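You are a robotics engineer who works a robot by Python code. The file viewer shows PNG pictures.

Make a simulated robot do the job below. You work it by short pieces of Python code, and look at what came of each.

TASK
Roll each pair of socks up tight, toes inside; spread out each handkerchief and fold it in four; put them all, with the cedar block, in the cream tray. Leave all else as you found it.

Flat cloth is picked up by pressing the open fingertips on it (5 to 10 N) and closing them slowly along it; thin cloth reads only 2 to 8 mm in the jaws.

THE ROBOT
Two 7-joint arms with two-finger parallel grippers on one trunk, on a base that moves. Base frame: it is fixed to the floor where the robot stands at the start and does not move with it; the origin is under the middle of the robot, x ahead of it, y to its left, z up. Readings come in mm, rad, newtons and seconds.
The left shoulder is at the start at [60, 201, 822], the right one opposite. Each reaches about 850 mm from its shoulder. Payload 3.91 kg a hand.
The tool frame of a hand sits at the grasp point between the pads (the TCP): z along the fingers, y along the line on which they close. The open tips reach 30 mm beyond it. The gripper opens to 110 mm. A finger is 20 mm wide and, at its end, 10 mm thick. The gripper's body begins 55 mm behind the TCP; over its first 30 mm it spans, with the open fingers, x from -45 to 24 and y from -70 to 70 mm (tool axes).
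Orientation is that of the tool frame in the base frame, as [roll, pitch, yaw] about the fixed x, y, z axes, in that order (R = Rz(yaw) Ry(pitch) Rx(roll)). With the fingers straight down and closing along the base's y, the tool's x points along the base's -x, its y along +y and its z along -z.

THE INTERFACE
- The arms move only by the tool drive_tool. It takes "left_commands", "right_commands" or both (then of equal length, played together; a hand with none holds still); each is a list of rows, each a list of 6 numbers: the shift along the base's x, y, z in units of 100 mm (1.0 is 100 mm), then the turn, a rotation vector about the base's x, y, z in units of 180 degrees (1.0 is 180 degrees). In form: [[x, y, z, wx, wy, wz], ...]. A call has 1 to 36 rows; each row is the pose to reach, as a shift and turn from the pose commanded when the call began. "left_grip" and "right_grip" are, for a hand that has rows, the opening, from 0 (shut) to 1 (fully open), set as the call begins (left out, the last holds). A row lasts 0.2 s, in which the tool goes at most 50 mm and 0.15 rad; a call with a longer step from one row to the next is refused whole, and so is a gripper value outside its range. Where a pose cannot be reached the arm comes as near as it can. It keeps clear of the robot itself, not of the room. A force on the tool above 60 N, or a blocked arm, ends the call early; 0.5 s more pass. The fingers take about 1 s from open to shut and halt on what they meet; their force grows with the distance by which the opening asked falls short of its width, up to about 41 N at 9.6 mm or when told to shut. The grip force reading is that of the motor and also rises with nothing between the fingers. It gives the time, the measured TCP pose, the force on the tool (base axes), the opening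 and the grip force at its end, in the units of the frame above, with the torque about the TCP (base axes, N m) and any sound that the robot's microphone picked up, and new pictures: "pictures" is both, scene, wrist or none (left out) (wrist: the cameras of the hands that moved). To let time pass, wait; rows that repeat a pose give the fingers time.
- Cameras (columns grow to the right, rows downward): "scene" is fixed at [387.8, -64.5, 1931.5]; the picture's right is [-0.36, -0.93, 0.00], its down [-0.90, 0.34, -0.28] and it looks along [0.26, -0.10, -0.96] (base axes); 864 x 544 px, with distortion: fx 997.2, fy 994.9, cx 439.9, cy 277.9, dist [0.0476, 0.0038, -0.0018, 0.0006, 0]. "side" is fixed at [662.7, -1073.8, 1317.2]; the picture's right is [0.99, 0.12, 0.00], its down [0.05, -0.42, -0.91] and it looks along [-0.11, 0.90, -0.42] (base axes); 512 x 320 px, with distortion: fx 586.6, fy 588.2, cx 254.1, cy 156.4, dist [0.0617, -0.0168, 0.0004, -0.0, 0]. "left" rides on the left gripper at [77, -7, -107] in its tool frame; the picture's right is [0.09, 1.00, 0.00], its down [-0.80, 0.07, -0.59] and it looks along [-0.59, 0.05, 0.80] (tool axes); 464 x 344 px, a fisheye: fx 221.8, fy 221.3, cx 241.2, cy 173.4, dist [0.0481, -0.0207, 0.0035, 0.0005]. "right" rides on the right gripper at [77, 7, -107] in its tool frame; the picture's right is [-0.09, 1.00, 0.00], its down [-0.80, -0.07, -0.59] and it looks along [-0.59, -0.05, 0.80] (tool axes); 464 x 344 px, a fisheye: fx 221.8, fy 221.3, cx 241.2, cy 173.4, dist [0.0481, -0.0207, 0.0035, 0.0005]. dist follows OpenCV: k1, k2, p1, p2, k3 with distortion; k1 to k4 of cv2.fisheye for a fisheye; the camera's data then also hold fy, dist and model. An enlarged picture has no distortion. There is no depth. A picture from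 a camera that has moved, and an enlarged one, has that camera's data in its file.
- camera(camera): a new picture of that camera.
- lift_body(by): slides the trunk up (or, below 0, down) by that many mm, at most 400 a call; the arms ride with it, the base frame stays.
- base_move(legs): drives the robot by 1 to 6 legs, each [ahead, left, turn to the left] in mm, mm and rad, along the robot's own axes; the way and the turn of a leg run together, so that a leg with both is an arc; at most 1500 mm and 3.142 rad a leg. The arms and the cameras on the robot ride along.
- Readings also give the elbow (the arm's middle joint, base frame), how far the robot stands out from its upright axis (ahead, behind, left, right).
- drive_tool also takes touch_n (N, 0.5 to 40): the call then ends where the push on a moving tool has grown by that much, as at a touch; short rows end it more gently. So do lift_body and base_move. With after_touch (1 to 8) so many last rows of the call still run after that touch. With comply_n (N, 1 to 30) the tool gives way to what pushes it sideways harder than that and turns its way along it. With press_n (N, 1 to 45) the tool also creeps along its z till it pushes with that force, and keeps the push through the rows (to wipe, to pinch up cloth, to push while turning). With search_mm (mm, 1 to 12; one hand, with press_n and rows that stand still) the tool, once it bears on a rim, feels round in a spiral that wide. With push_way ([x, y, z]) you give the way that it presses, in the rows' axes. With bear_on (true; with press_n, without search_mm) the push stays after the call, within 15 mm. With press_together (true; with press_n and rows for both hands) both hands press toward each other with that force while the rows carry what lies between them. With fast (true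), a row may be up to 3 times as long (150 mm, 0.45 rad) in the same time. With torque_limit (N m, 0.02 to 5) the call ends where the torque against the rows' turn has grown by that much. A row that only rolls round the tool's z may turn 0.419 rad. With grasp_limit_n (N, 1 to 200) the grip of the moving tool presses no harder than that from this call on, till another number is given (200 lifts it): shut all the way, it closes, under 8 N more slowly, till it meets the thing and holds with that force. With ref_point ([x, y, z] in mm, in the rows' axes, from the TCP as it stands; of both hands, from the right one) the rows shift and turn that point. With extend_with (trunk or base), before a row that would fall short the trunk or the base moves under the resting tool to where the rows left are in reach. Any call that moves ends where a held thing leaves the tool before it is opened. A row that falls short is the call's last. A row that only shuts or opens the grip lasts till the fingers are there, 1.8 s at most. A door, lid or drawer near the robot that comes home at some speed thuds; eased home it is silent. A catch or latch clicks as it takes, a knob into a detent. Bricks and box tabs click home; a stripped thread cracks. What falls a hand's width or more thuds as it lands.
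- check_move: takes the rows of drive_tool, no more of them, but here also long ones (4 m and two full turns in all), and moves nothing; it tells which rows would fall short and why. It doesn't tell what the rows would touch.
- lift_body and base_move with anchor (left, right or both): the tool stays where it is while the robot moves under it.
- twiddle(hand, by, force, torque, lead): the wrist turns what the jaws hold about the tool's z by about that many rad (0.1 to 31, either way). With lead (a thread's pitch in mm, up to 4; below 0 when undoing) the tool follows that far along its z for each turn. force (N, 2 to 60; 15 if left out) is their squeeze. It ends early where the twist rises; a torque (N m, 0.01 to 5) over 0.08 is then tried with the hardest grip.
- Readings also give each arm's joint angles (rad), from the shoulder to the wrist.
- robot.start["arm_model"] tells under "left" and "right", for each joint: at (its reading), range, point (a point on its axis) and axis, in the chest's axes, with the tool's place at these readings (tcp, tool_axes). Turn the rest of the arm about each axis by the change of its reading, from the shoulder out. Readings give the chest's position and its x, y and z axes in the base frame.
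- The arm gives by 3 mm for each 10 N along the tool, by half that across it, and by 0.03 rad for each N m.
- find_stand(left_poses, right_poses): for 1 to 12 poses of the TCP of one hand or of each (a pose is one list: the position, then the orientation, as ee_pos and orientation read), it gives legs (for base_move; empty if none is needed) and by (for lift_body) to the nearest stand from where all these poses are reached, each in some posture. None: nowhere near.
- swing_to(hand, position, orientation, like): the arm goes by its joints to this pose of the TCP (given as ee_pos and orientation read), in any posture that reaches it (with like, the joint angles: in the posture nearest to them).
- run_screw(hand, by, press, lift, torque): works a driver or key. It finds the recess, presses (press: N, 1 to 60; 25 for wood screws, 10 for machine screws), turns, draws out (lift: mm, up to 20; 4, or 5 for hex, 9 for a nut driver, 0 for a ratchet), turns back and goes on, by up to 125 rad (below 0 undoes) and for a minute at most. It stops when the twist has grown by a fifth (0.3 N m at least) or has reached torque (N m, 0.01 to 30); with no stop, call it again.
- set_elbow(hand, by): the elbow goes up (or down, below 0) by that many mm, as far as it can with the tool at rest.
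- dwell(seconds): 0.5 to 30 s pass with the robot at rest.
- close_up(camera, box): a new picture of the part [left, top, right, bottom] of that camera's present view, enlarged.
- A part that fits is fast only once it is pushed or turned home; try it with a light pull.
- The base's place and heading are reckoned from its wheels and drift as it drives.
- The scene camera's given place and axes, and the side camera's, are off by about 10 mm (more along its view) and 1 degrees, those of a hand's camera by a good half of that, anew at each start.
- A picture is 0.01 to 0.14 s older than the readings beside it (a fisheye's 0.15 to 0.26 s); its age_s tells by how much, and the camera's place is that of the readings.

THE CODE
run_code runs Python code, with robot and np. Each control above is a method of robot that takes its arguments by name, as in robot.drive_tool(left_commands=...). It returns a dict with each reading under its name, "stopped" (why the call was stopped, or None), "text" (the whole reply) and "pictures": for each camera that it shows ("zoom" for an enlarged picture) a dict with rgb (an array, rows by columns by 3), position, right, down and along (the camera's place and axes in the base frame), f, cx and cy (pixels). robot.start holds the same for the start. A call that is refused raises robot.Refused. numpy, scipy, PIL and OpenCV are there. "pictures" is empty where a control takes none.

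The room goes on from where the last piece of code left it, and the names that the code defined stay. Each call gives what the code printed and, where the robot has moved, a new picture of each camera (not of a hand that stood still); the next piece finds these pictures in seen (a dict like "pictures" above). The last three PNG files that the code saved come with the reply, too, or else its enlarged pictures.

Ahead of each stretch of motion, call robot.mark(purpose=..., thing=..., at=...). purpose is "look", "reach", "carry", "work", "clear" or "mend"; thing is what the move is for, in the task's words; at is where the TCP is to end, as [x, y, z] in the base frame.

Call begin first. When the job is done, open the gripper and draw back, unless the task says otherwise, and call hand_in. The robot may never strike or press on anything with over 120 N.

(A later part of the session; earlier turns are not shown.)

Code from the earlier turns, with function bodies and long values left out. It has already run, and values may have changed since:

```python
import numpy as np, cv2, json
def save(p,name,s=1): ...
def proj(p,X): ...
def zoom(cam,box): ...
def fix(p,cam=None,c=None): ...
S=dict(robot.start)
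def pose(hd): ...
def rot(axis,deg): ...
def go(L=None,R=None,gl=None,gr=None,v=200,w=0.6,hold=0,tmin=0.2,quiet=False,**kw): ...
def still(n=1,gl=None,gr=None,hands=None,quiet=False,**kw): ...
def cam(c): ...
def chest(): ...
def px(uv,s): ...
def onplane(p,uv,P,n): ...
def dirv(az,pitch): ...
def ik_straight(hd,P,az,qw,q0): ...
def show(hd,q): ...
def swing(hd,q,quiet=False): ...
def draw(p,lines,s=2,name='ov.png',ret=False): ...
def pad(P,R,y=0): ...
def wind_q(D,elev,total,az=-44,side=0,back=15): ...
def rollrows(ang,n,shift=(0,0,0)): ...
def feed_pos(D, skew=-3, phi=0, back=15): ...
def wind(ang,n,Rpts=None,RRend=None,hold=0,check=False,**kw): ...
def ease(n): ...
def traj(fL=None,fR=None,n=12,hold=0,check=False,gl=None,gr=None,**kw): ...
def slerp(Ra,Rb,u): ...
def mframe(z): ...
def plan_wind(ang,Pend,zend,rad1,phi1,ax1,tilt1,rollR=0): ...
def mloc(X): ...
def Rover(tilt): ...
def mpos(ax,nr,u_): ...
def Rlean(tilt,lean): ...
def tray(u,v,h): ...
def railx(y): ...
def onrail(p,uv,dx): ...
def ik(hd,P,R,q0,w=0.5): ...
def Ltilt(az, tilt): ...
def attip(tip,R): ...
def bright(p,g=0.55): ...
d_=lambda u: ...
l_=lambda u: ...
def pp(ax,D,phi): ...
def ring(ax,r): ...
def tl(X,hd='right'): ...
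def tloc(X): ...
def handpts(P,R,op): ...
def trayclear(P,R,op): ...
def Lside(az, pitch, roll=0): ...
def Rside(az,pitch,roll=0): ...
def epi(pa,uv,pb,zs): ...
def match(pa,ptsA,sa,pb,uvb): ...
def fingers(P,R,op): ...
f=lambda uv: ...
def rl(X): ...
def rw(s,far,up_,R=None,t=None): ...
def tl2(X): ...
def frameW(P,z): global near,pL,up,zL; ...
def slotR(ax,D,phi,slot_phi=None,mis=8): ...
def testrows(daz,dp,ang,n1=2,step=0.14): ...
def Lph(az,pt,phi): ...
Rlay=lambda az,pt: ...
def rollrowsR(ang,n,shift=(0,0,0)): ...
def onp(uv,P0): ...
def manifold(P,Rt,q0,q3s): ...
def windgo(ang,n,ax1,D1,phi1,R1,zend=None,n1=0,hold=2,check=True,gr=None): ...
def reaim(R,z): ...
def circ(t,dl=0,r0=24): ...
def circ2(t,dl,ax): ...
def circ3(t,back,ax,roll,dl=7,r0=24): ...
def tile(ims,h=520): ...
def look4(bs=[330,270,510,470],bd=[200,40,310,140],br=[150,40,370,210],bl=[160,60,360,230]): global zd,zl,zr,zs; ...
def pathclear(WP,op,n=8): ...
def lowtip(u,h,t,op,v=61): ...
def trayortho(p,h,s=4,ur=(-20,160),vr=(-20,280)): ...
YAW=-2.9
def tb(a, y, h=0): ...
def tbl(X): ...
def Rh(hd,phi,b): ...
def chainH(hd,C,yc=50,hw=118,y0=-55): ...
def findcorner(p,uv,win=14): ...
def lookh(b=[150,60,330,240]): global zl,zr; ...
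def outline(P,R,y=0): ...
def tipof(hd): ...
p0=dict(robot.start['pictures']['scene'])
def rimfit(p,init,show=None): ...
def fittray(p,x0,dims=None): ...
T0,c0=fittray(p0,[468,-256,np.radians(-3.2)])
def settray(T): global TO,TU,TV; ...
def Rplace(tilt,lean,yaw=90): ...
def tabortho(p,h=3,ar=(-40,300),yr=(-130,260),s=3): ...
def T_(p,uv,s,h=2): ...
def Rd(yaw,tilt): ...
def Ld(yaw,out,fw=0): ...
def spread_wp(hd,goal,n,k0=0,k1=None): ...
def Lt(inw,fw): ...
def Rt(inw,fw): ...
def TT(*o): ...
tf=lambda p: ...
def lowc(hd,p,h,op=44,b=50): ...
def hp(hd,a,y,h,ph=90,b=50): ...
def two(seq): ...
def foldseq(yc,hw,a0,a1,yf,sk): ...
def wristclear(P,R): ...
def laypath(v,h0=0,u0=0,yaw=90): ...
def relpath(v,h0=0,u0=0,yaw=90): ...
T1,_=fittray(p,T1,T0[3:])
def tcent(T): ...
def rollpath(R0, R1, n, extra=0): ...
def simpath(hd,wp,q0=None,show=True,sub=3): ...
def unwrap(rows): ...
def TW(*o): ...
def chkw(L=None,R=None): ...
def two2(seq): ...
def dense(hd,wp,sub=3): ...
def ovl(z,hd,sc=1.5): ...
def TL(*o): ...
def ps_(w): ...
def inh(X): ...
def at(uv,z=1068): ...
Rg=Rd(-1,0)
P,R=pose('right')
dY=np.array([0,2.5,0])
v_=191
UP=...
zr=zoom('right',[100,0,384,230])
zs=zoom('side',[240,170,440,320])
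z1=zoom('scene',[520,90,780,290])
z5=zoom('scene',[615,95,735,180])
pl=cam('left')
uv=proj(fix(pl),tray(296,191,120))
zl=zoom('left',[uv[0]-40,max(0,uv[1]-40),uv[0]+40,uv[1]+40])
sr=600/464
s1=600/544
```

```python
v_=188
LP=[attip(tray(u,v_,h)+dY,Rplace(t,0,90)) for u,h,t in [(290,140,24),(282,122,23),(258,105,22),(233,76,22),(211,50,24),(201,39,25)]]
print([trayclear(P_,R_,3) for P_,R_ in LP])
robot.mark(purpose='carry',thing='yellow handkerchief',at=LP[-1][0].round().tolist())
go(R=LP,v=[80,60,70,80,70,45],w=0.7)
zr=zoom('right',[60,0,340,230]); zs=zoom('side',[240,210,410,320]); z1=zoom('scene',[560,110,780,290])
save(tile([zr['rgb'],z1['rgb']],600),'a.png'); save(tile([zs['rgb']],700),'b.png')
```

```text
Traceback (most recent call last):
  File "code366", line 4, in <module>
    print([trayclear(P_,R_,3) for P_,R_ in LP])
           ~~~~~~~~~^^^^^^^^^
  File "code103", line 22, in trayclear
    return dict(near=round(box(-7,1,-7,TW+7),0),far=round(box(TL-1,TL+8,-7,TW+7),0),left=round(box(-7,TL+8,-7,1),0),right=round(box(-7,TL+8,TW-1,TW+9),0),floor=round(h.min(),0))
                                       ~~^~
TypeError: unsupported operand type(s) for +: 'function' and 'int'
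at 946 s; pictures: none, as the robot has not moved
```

```python
triW,triT=TW,TL; TW,TL=float(T0[3]),float(T0[4])
print([trayclear(P_,R_,3) for P_,R_ in LP[-2:]])
robot.mark(purpose='carry',thing='yellow handkerchief',at=LP[-1][0].round().tolist())
go(R=LP,v=[80,60,70,80,70,45],w=0.7)
zr=zoom('right',[60,0,340,230]); zs=zoom('side',[240,210,410,320]); z1=zoom('scene',[560,110,780,290])
save(tile([zr['rgb'],z1['rgb']],600),'a.png'); save(tile([zs['rgb']],700),'b.png')
```

```text
[{'near': np.float64(120.0), 'far': np.float64(122.0), 'left': np.float64(141.0), 'right': np.float64(69.0), 'floor': np.float64(45.0)}, {'near': np.float64(104.0), 'far': np.float64(132.0), 'left': np.float64(135.0), 'right': np.float64(64.0), 'floor': np.float64(34.0)}]
t=949.1 stop=None
 L p=[539.9, 388.8, 930.1] z=[0.26, -0.71, -0.66] x=[0.91, -0.05, 0.41] F=[1.5, 0.5, -0.4] open=109.6 gf=0.0 q=[0.83, 0.09, 0.3, 1.52, 0.51, 1.54, 2.32]
 R p=[602.5, -461.1, 836.6] z=[0.42, -0.05, -0.91] x=[-0.12, -0.99, 0.0] F=[-0.4, 0.3, -1.2] open=2.6 gf=17.8 q=[0.5, 0.23, -0.11, 1.46, -0.05, 0.87, -2.1]
at 949 s; pictures: scene, right, side, a.png, b.png
```

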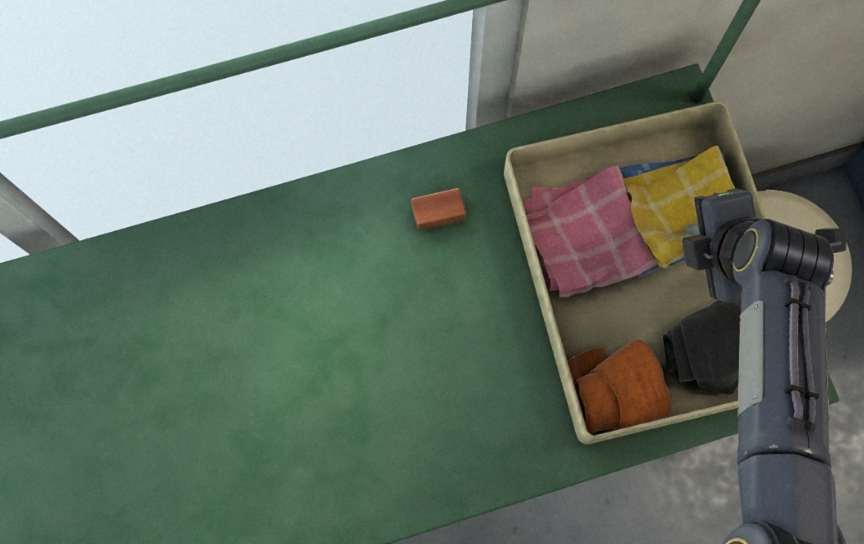

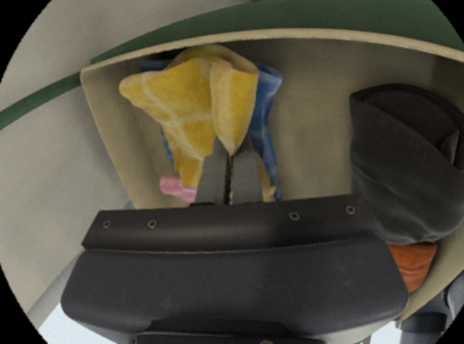

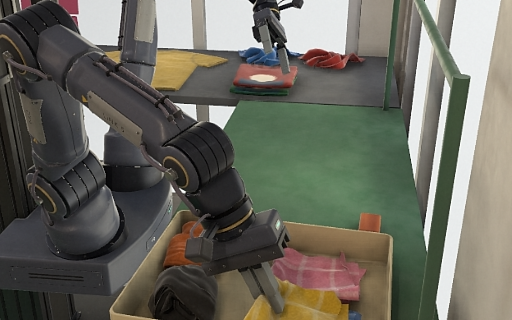

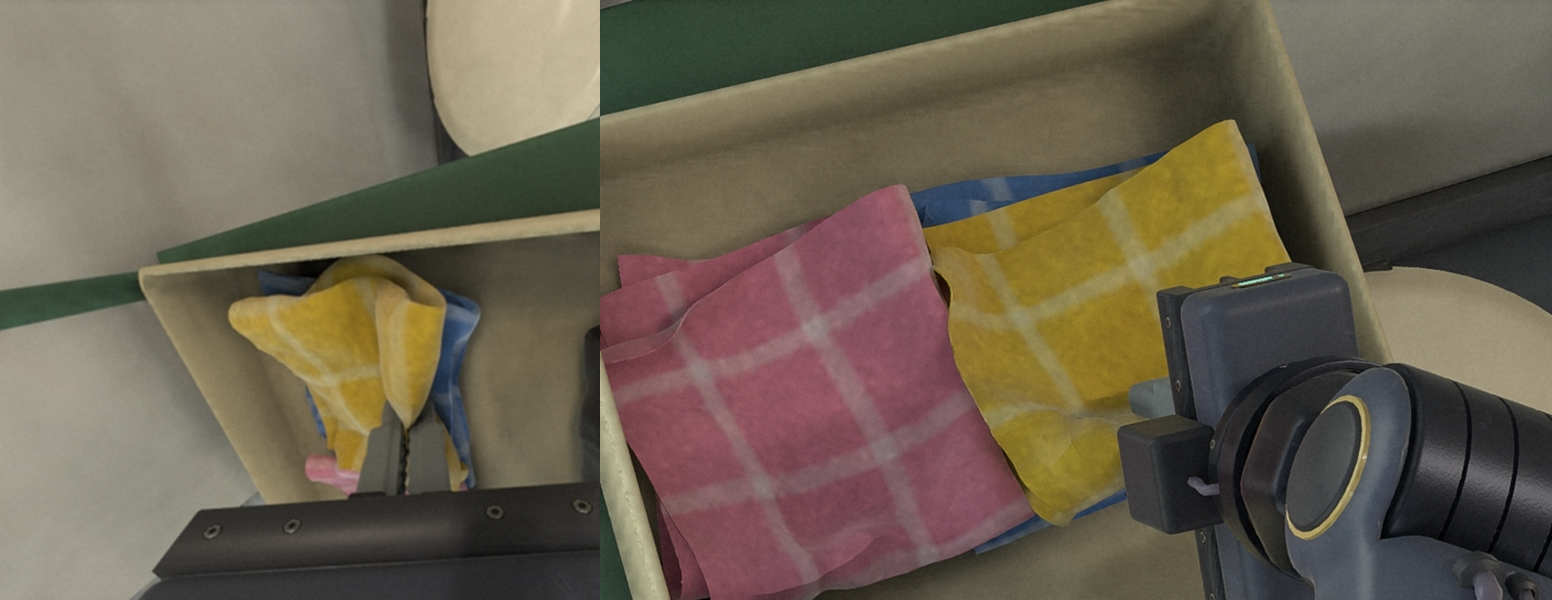

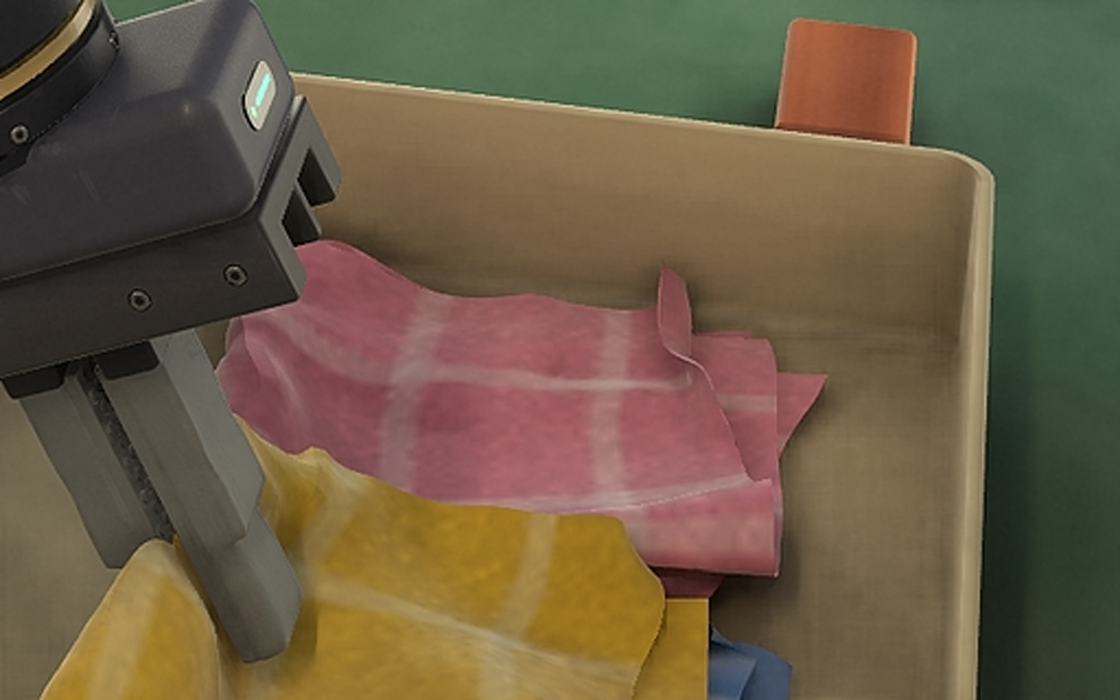

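```python
RP=[attip(tray(u,v_,h)+dY,Rplace(t,0,90)) for u,h,t in [(199,41,24),(182,43,17),(166,47,10),(162,85,10),(170,140,13)]]
robot.mark(purpose='clear',thing='yellow handkerchief',at=RP[-1][0].round().tolist())
go(R=RP,gr=34,v=[12,35,40,90,140])
zr=zoom('right',[100,0,380,230]); zs=zoom('side',[230,200,410,320]); z1=zoom('scene',[560,110,780,290])
save(tile([zr['rgb'],z1['rgb']],600),'a.png'); save(tile([zs['rgb']],700),'b.png')
```

```text
t=952.0 stop=None
 L p=[539.9, 388.8, 930.1] z=[0.26, -0.71, -0.66] x=[0.91, -0.05, 0.41] F=[1.6, 0.5, -0.3] open=109.6 gf=0.0 q=[0.83, 0.09, 0.3, 1.52, 0.51, 1.54, 2.32]
 R p=[578.0, -457.4, 940.2] z=[0.22, -0.03, -0.97] x=[-0.12, -0.99, 0.0] F=[-0.4, 0.4, -0.3] open=33.7 gf=0.1 q=[0.39, 0.23, -0.11, 1.11, -0.19, 1.42, -2.0]
at 952 s; pictures: scene, right, side, a.png, b.png
```

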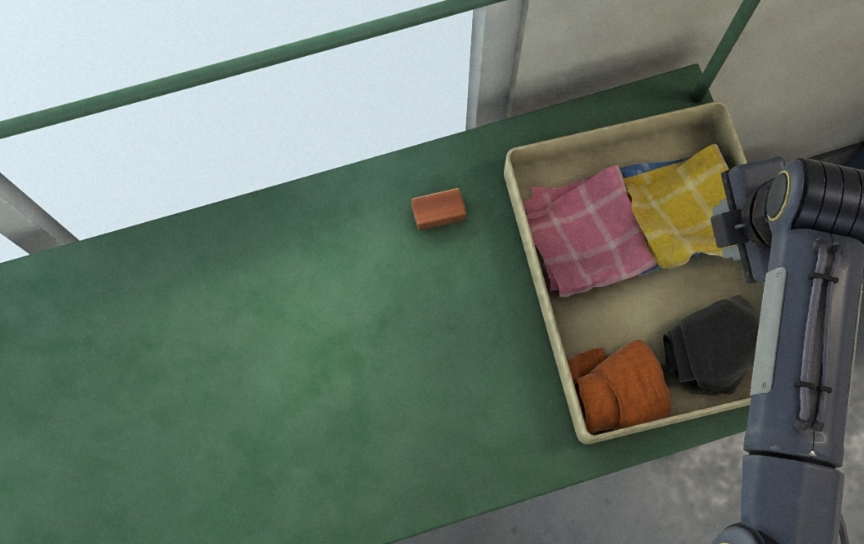

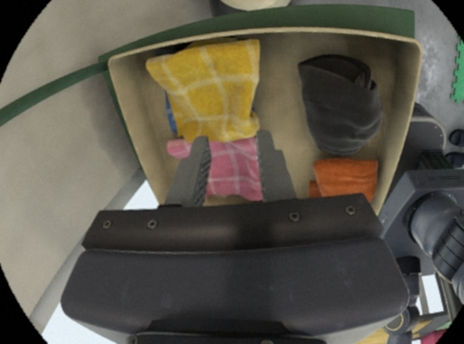

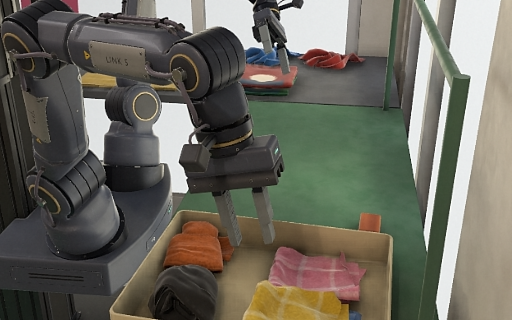

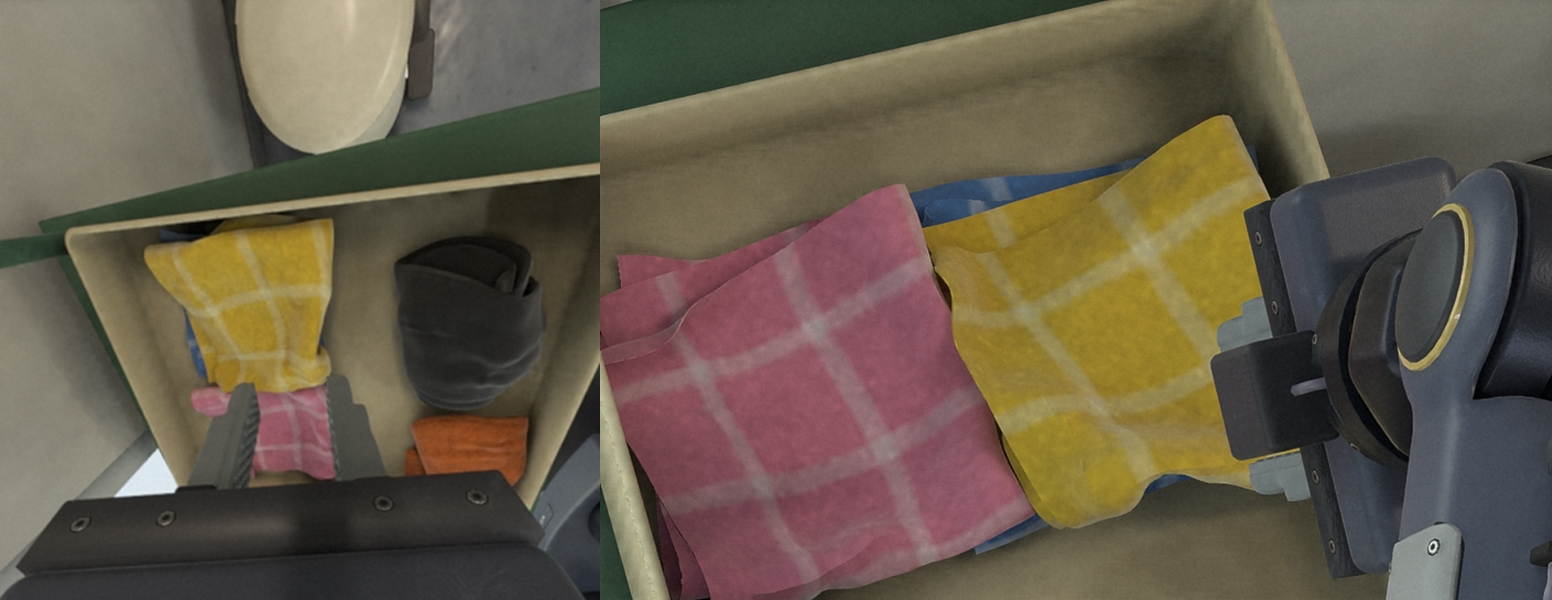

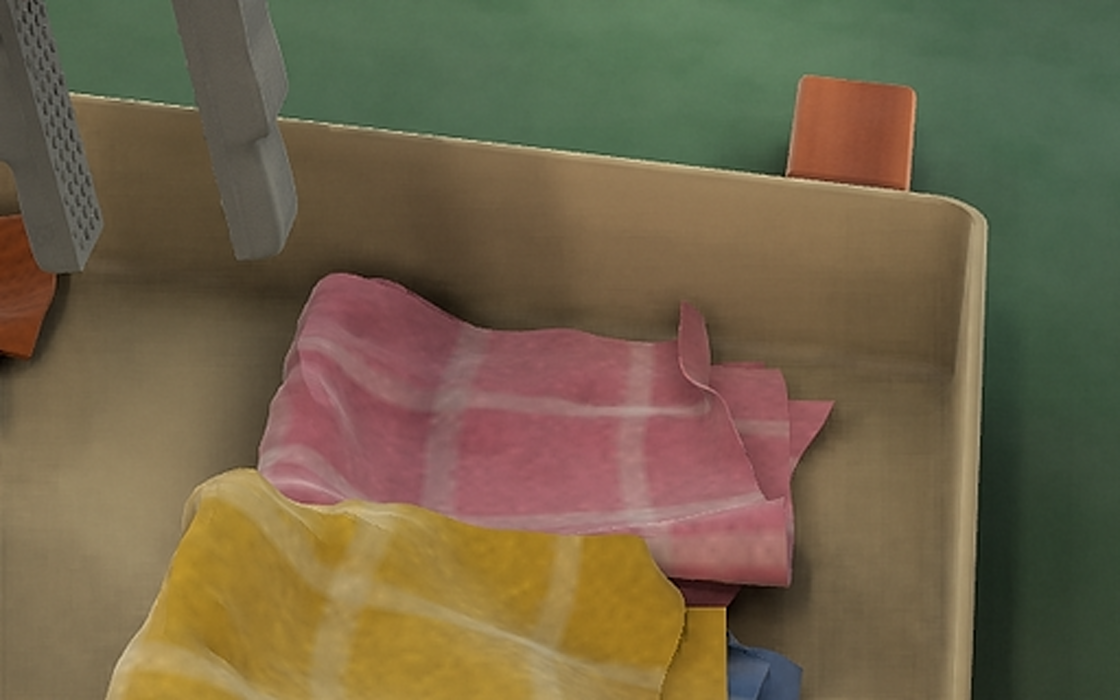

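```python
zb=zoom('scene',[400,175,480,240]); p=cam('scene')
T1n,_=fittray(p,T1,T0[3:]); print(T1n,T1)
save(tile([zb['rgb']],544),'a.png'); save(trayortho(p,8,3,(-20,360),(-20,285)),'b.png')
save(tabortho(zb,24,(310,400),(-240,-120),7),'c.png')
```

```text
[ 436.27126858 -256.90053026   -0.10805117] [ 438.56410686 -253.71321014   -0.12216267]
at 952 s; pictures: a.png, b.png, c.png
```

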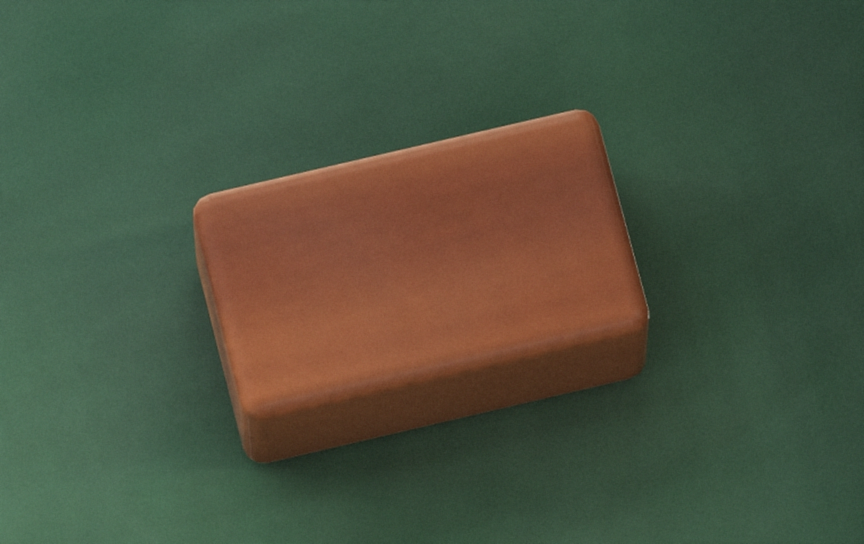

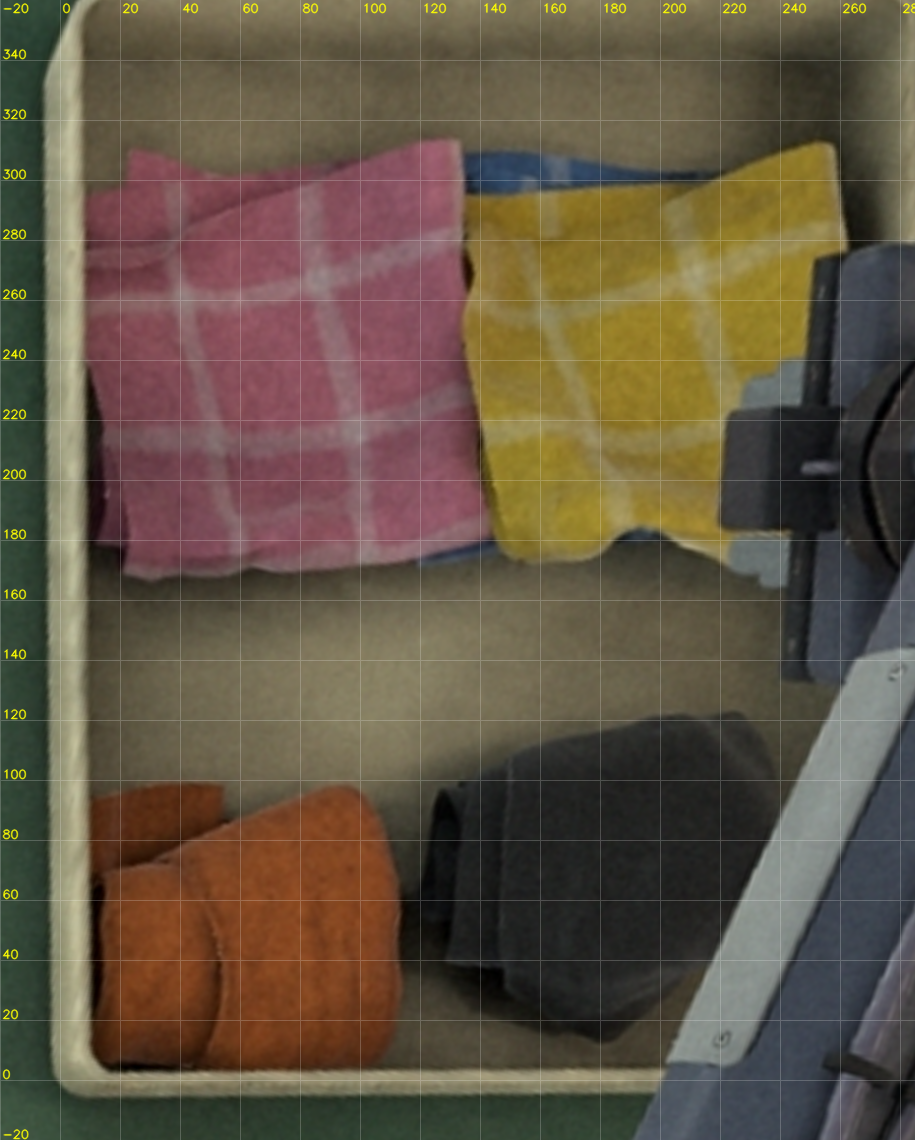

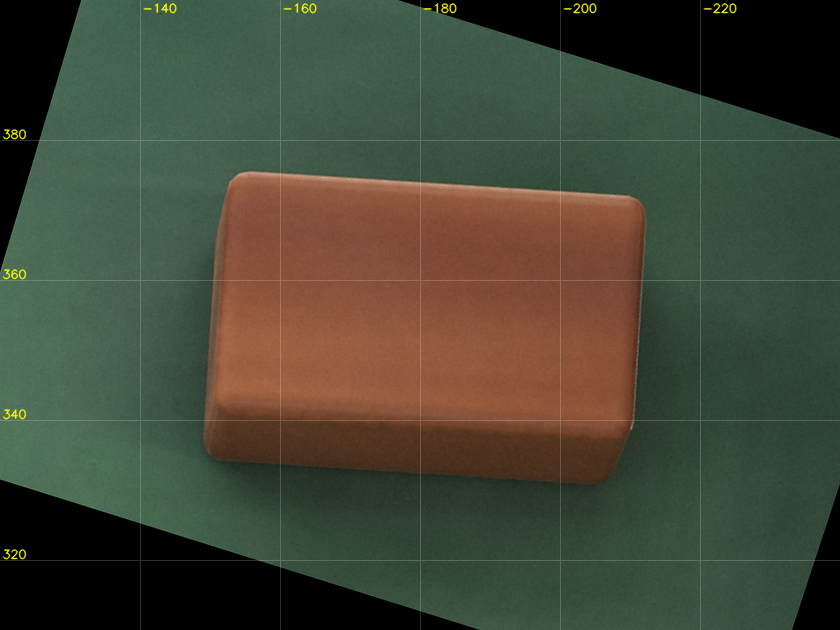

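```python
Rb=rot([0,0,1],-3.7)@Rd(0,15)
gB=attip(tb(358.5,-181.5,5)+dY,Rb); print(gB[0].round(1),Rb[:,2].round(2),Rb[:,1].round(2))
Rs,ro=rollpath(pose('right')[1],Rb,3,0); print(ro)
W=[(np.array([630,-365,938.]),Rs[0]),(np.array([692,-255,915.]),Rs[1]),(gB[0]+[-12,0,52],Rs[2]),gB]
print([min(trayclear(P_,R_,84).values()) for P_,R_ in dense('right',W,2)]); chkw(None,W)
robot.mark(purpose='reach',thing='cedar block',at=gB[0].round().tolist())
go(R=W,gr=84,v=[170,170,140,70],w=0.7)
zr=zoom('right',[140,60,330,230]); save(tile([zr['rgb']],696),'a.png')
```

```text
[ 749.1 -196.   801. ] [ 0.26 -0.03 -0.97] [0.11 0.99 0.  ]
89.90211835098403
[np.float64(127.0), np.float64(90.0), np.float64(61.0), np.float64(64.0), np.float64(30.0), np.float64(35.0), np.float64(24.0), np.float64(-2.0)]
every row is in reach
t=956.5 stop=None
 L p=[539.8, 389.4, 930.0] z=[0.26, -0.71, -0.66] x=[0.91, -0.05, 0.41] F=[1.5, 0.6, -0.5] open=109.6 gf=0.0 q=[0.83, 0.09, 0.3, 1.52, 0.51, 1.54, 2.32]
 R p=[749.1, -195.7, 801.8] z=[0.26, -0.03, -0.96] x=[-0.96, 0.11, -0.27] F=[-0.8, 0.6, 0.5] open=83.8 gf=0.3 q=[-0.19, 0.65, -0.25, 1.23, -0.26, 1.02, 0.19]
at 957 s; pictures: scene, right, side, a.png
```

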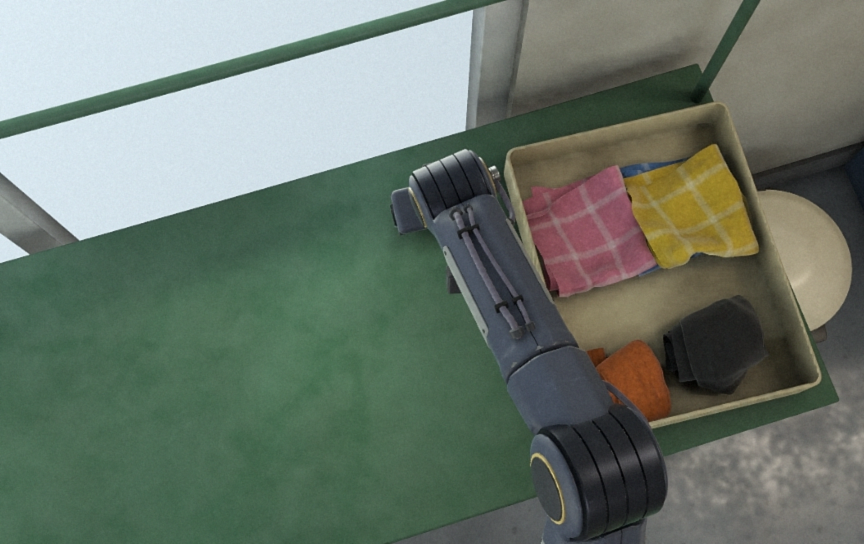

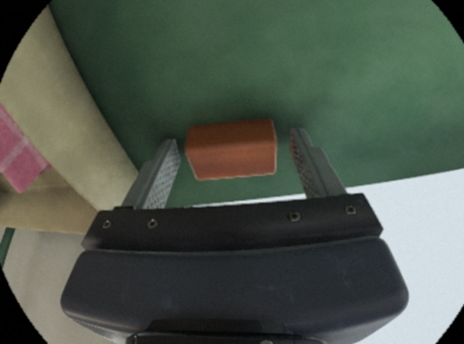

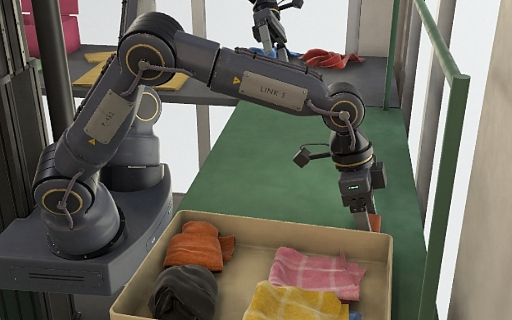

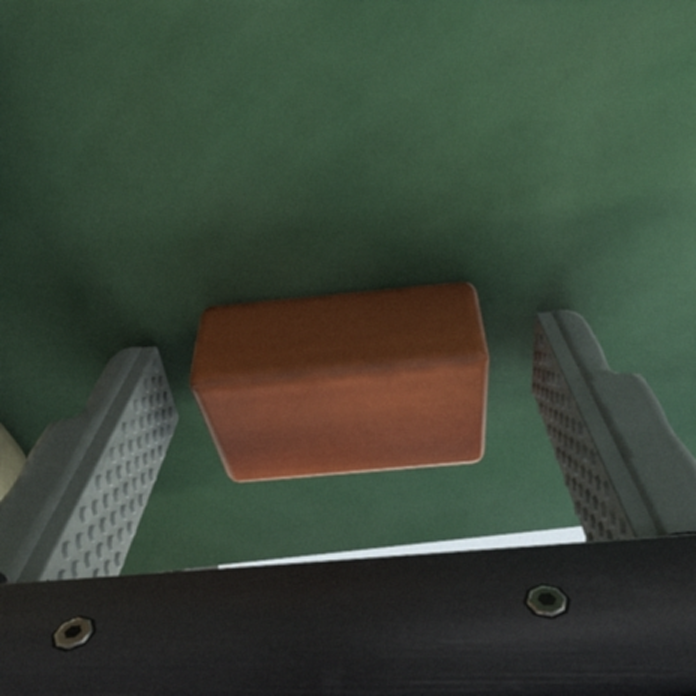

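```python
still(1,gr=52)
P,R=pose('right')
gP=attip(tray(137,72,5.8)+dY,Rb)
W=[(P+[-14,0,50],Rb),(np.array([690,-225,893.]),Rb),(np.array([600,-305,893.]),Rb),(gP[0]+[0,3,55],Rb),(gP[0]+[0,0,7],Rb)]
print([{k:float(v) for k,v in trayclear(P_,R_,60).items()} for P_,R_ in W[-2:]])
if 55<S['right_opening']<63:
    robot.mark(purpose='carry',thing='cedar block',at=gP[0].round().tolist())
    go(R=W,v=[110,160,180,140,70])
    go(R=[(gP[0]+[0,0,-3],Rb)],v=15,touch_n=2.0)
    print(tloc(tipof('right')-dY).round(1))
    zr=zoom('right',[100,40,370,230]); zs=zoom('side',[170,190,330,310]); save(tile([zr['rgb'],zs['rgb']],600),'a.png')
```

```text
t=958.0 stop=None
 L p=[539.8, 389.5, 929.9] z=[0.26, -0.71, -0.66] x=[0.91, -0.05, 0.41] F=[1.6, 0.6, -0.4] open=109.6 gf=0.0 q=[0.83, 0.09, 0.3, 1.52, 0.51, 1.54, 2.32]
 R p=[748.8, -196.1, 801.8] z=[0.26, -0.03, -0.96] x=[-0.96, 0.11, -0.27] F=[-0.9, 1.0, 1.8] open=59.1 gf=24.5 q=[-0.19, 0.65, -0.25, 1.23, -0.26, 1.02, 0.18]
[{'near': 99.0, 'far': 198.0, 'left': 26.0, 'right': 152.0, 'floor': 58.0}, {'near': 52.0, 'far': 182.0, 'left': 22.0, 'right': 129.0, 'floor': 10.0}]
t=961.4 stop=None
 L p=[539.8, 389.0, 930.1] z=[0.26, -0.71, -0.66] x=[0.91, -0.05, 0.41] F=[1.7, 0.8, -0.5] open=109.6 gf=0.1 q=[0.83, 0.09, 0.3, 1.52, 0.51, 1.54, 2.32]
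 R p=[557.9, -338.3, 812.1] z=[0.25, -0.03, -0.97] x=[-0.96, 0.11, -0.26] F=[-0.1, 0.4, -0.9] open=59.1 gf=24.9 q=[-0.02, 0.1, -0.38, 1.79, -0.27, 0.89, -0.15]
t=962.9 stop=stopped in row 5 (right hand): the force on the tool changed by as much as was asked; the commanded pose now lies on the row's line, as far along as the tool got
 L p=[540.0, 389.1, 930.0] z=[0.26, -0.71, -0.66] x=[0.91, -0.05, 0.41] F=[1.6, 0.6, -0.1] open=109.6 gf=0.1 q=[0.83, 0.09, 0.3, 1.52, 0.51, 1.54, 2.32]
 R p=[558.3, -338.4, 807.0] z=[0.26, -0.03, -0.97] x=[-0.96, 0.11, -0.26] F=[-0.4, 0.5, -0.2] open=59.1 gf=25.1 q=[-0.02, 0.11, -0.38, 1.8, -0.27, 0.87, -0.15]
[137.  72.   7.]
at 963 s; pictures: scene, right, side, a.png
```

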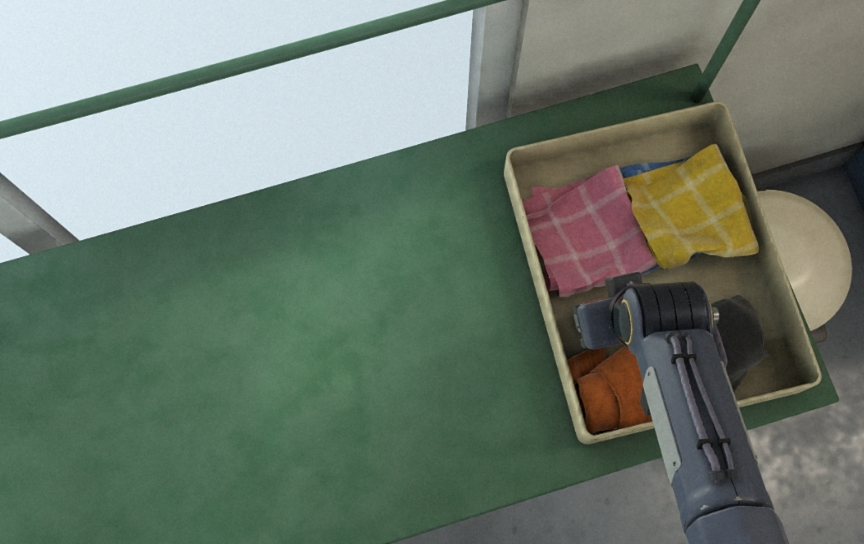

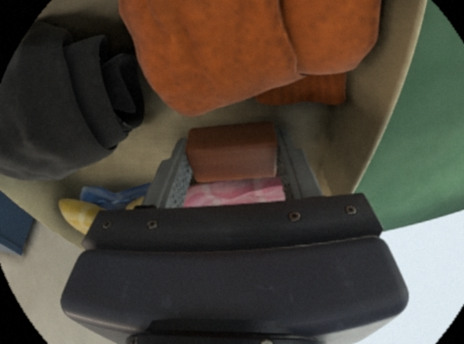

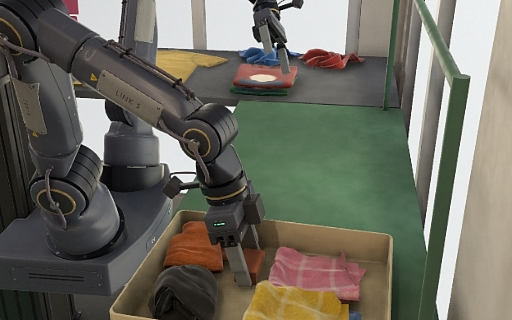

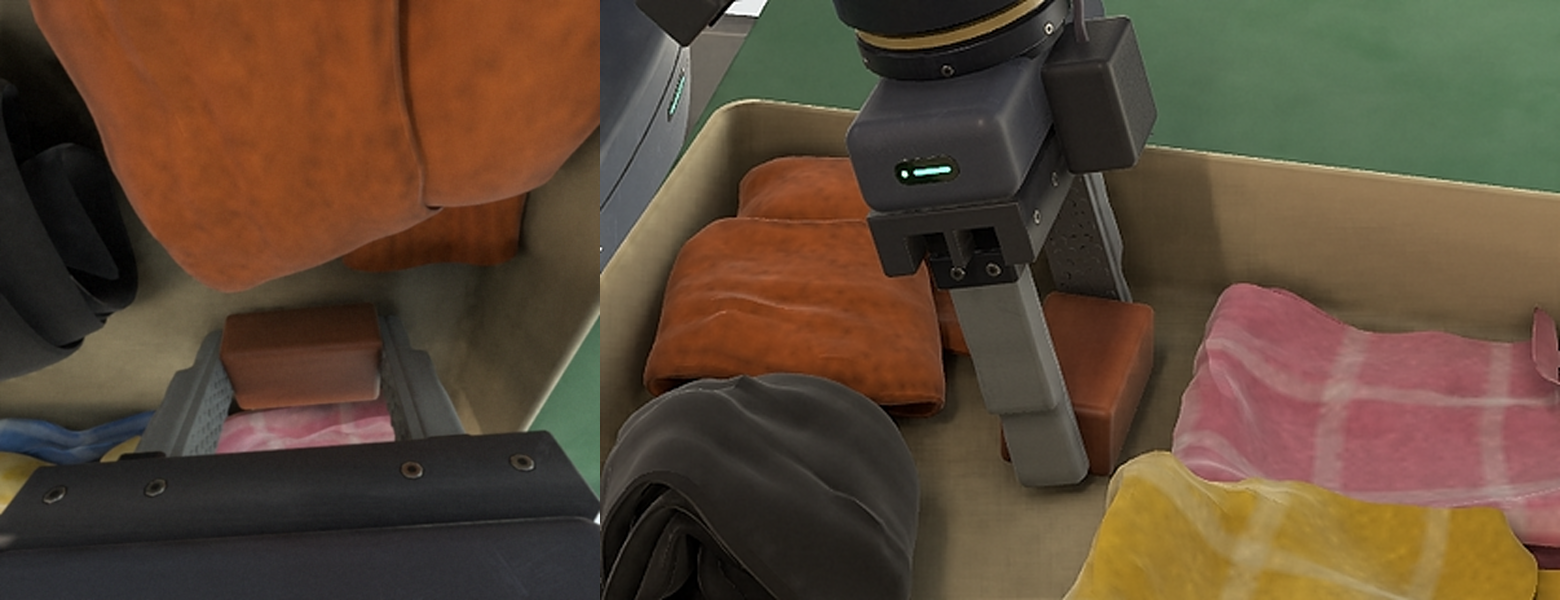

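```python
def trayT(T,u,v,h):
    th=T[2]; return np.array([T[0],T[1],771.])+u*np.array([np.cos(th),np.sin(th),0])-v*np.array([-np.sin(th),np.cos(th),0])+[0,0,h]
def Rpush(T,tilt=8): return rot([0,0,1],np.degrees(T[2])-YAW)@Rd(0,tilt)
P,R=pose('right')
robot.mark(purpose='clear',thing='cedar block',at=(P+[-10,0,80]).round().tolist())
still(1,gr=78,quiet=True)
g0=attip(trayT(T1,-25,172,18)+dY,Rpush(T1))
W=[(P+[-10,0,60],Rb),(np.array([505,-362,905.]),Rb),(g0[0]+[8,5,85],g0[1]),(g0[0]+[0,0,45],g0[1]),g0]
print([{k:float(v) for k,v in trayclear(P_,R_,78).items()} for P_,R_ in W]); chkw(None,W)
robot.mark(purpose='mend',thing='cream tray',at=g0[0].round().tolist())
go(R=W,v=[110,160,160,110,70])
zr=zoom('right',[60,20,404,230]); zs=zoom('side',[60,170,300,320]); save(tile([zr['rgb'],zs['rgb']],600),'a.png')
```

```text
[{'near': 105.0, 'far': 207.0, 'left': 23.0, 'right': 145.0, 'floor': 64.0}, {'near': 90.0, 'far': 252.0, 'left': 68.0, 'right': 126.0, 'floor': 102.0}, {'near': 49.0, 'far': 346.0, 'left': 124.0, 'right': 72.0, 'floor': 102.0}, {'near': 13.0, 'far': 338.0, 'left': 120.0, 'right': 48.0, 'floor': 62.0}, {'near': 8.0, 'far': 326.0, 'left': 111.0, 'right': 41.0, 'floor': 17.0}]
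every row is in reach
t=967.3 stop=None
 L p=[539.6, 388.9, 930.2] z=[0.26, -0.71, -0.66] x=[0.91, -0.05, 0.41] F=[1.5, 0.6, -0.4] open=109.6 gf=0.0 q=[0.83, 0.09, 0.3, 1.52, 0.51, 1.54, 2.32]
 R p=[387.9, -417.8, 818.7] z=[0.14, -0.01, -0.99] x=[-0.98, 0.12, -0.14] F=[-0.5, 0.5, -0.6] open=78.2 gf=0.1 q=[0.08, -0.24, -0.61, 1.93, -0.36, 1.08, -0.49]
at 967 s; pictures: scene, right, side, a.png
```

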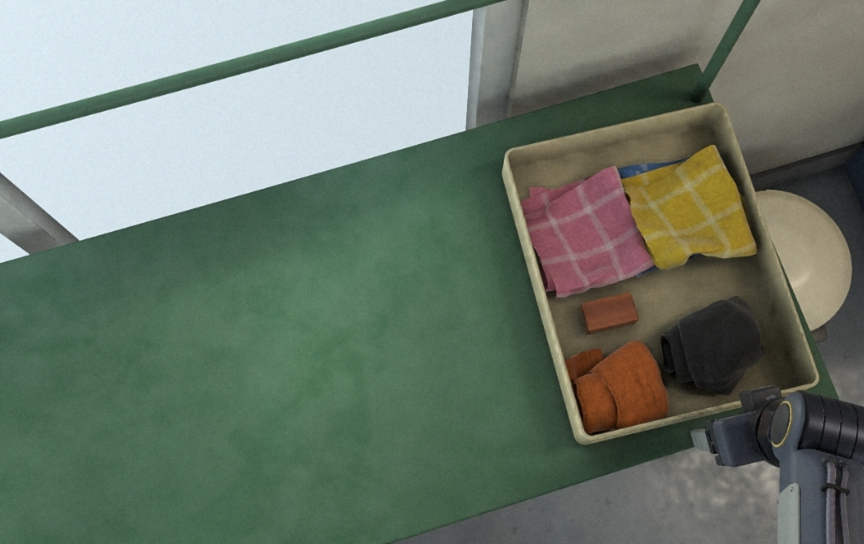

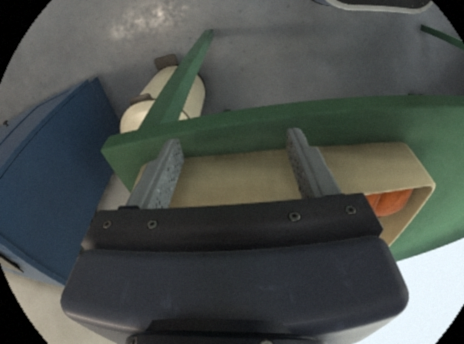

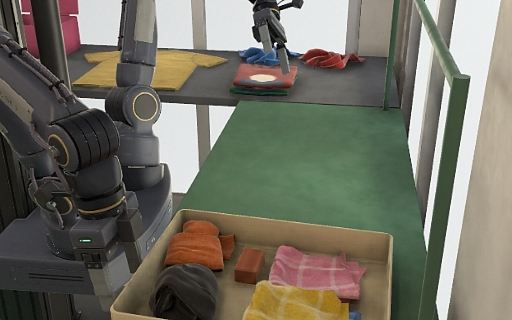

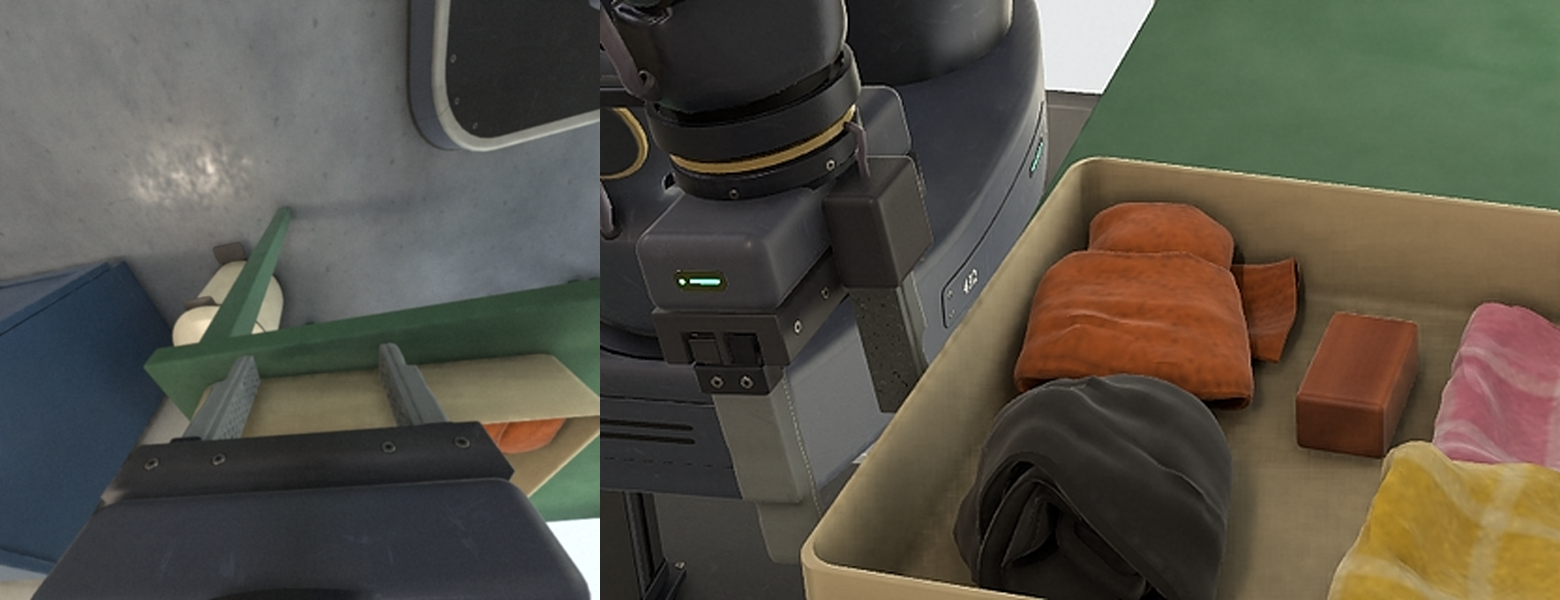

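```python
p=cam('scene'); T2,_=fittray(p,T1+[0,2,0],T0[3:]); print(T2)
Ta=np.array(T1[:3])+[0,2,0]; Tb=Ta+(np.array(T0[:3])-Ta)*0.88
W=[attip(trayT(Ta,-15,172,18)+dY,Rpush(Ta)),attip(trayT(Tb,-15,172,18)+dY,Rpush(Tb))]
robot.mark(purpose='mend',thing='cream tray',at=W[-1][0].round().tolist())
go(R=W,v=25,touch_n=14)
p=cam('scene'); T2,_=fittray(p,Tb,T0[3:]); print(T2,T0[:3],tcent(T2)[1]-tcent(T0)[1],np.degrees(T2[2]-T0[2]))
save(tile([p0['rgb'][40:480,460:864],p['rgb'][40:480,460:864]],800),'a.png')
```

```text
[ 439.04640732 -251.34432262   -0.119172  ]
t=970.2 stop=stopped in row 12 (right hand): the force on the tool changed by as much as was asked; the commanded pose now lies on the row's line, as far along as the tool got
 L p=[539.3, 389.2, 930.3] z=[0.26, -0.71, -0.66] x=[0.91, -0.05, 0.41] F=[1.6, 0.6, -0.4] open=109.6 gf=0.0 q=[0.83, 0.09, 0.3, 1.52, 0.51, 1.54, 2.32]
 R p=[428.5, -423.2, 817.9] z=[0.12, -0.01, -0.99] x=[-0.99, 0.09, -0.12] F=[-5.5, 1.4, -0.8] open=78.2 gf=0.1 q=[0.05, -0.1, -0.62, 1.83, -0.29, 1.08, -0.51]
[ 478.63314102 -240.04363987   -0.15799171] [ 471.89440909 -259.52476871   -0.0551925 ] [-8.71881982  3.32887544] -5.889961034888848
at 971 s; pictures: scene, right, side, a.png
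```

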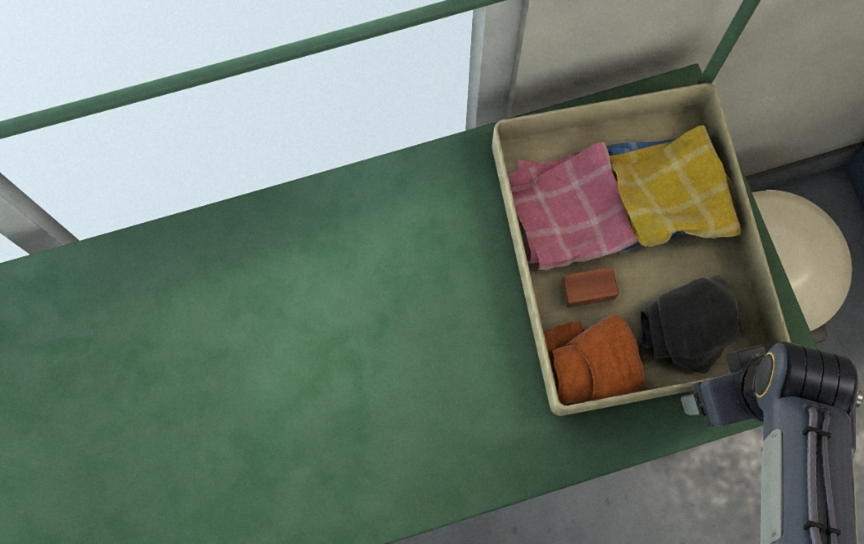

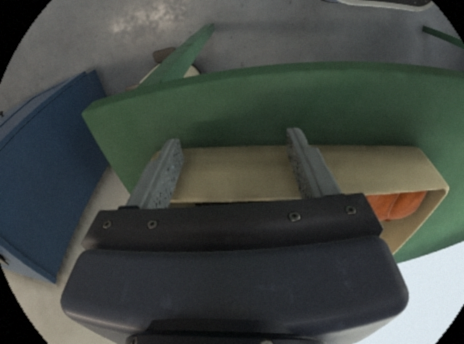

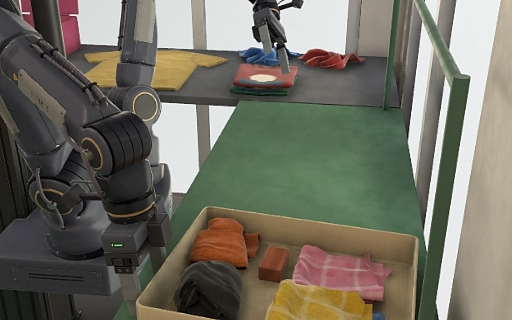

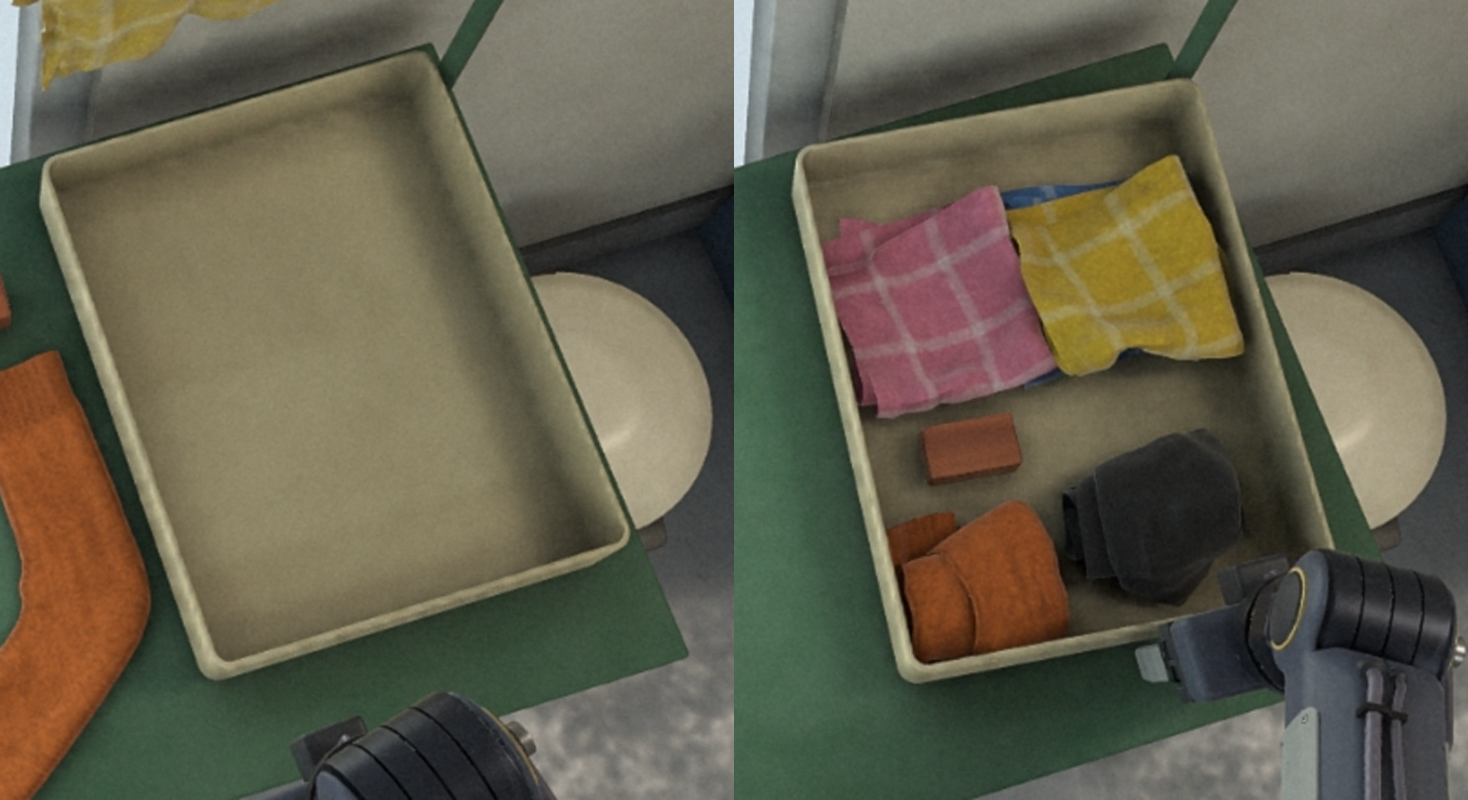

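```python
P,R=pose('right')
W=[(P+[-16,2,8],R),(P+[-38,8,80],R),(np.array([365,-400,965.]),R)]
chkw(None,W)
robot.mark(purpose='clear',thing='cream tray',at=W[-1][0].round().tolist())
go(R=W[:1],v=50,quiet=True); go(R=W[1:],gr=110,v=150)
p=cam('scene'); T2,_=fittray(p,T2,T0[3:]); settray(T2); print(T2,tcent(T2)[1]-tcent(T0)[1],np.degrees(T2[2]-T0[2]))
z1=zoom('scene',[490,90,790,300]); z2=zoom('scene',[520,250,790,430]); z3=zoom('side',[130,200,430,320])
save(tile([z1['rgb']],816),'a.png'); save(tile([z2['rgb']],816),'b.png'); save(tile([z3['rgb']],900),'c.png')
```

```text
every row is in reach
t=974.2 stop=None
 L p=[539.5, 389.0, 930.2] z=[0.26, -0.71, -0.66] x=[0.91, -0.05, 0.41] F=[1.6, 0.8, -0.4] open=109.6 gf=0.0 q=[0.83, 0.09, 0.3, 1.52, 0.51, 1.54, 2.32]
 R p=[365.2, -400.0, 965.0] z=[0.12, -0.01, -0.99] x=[-0.99, 0.09, -0.12] F=[-0.2, 0.5, -0.9] open=109.9 gf=0.0 q=[0.06, -0.38, -0.35, 1.61, -0.41, 1.62, -0.4]
[ 478.44180365 -237.36867268   -0.16551086] [-10.104723     4.88604163] -6.320776643801074
at 974 s; pictures: scene, right, side, a.png, b.png, c.png
```

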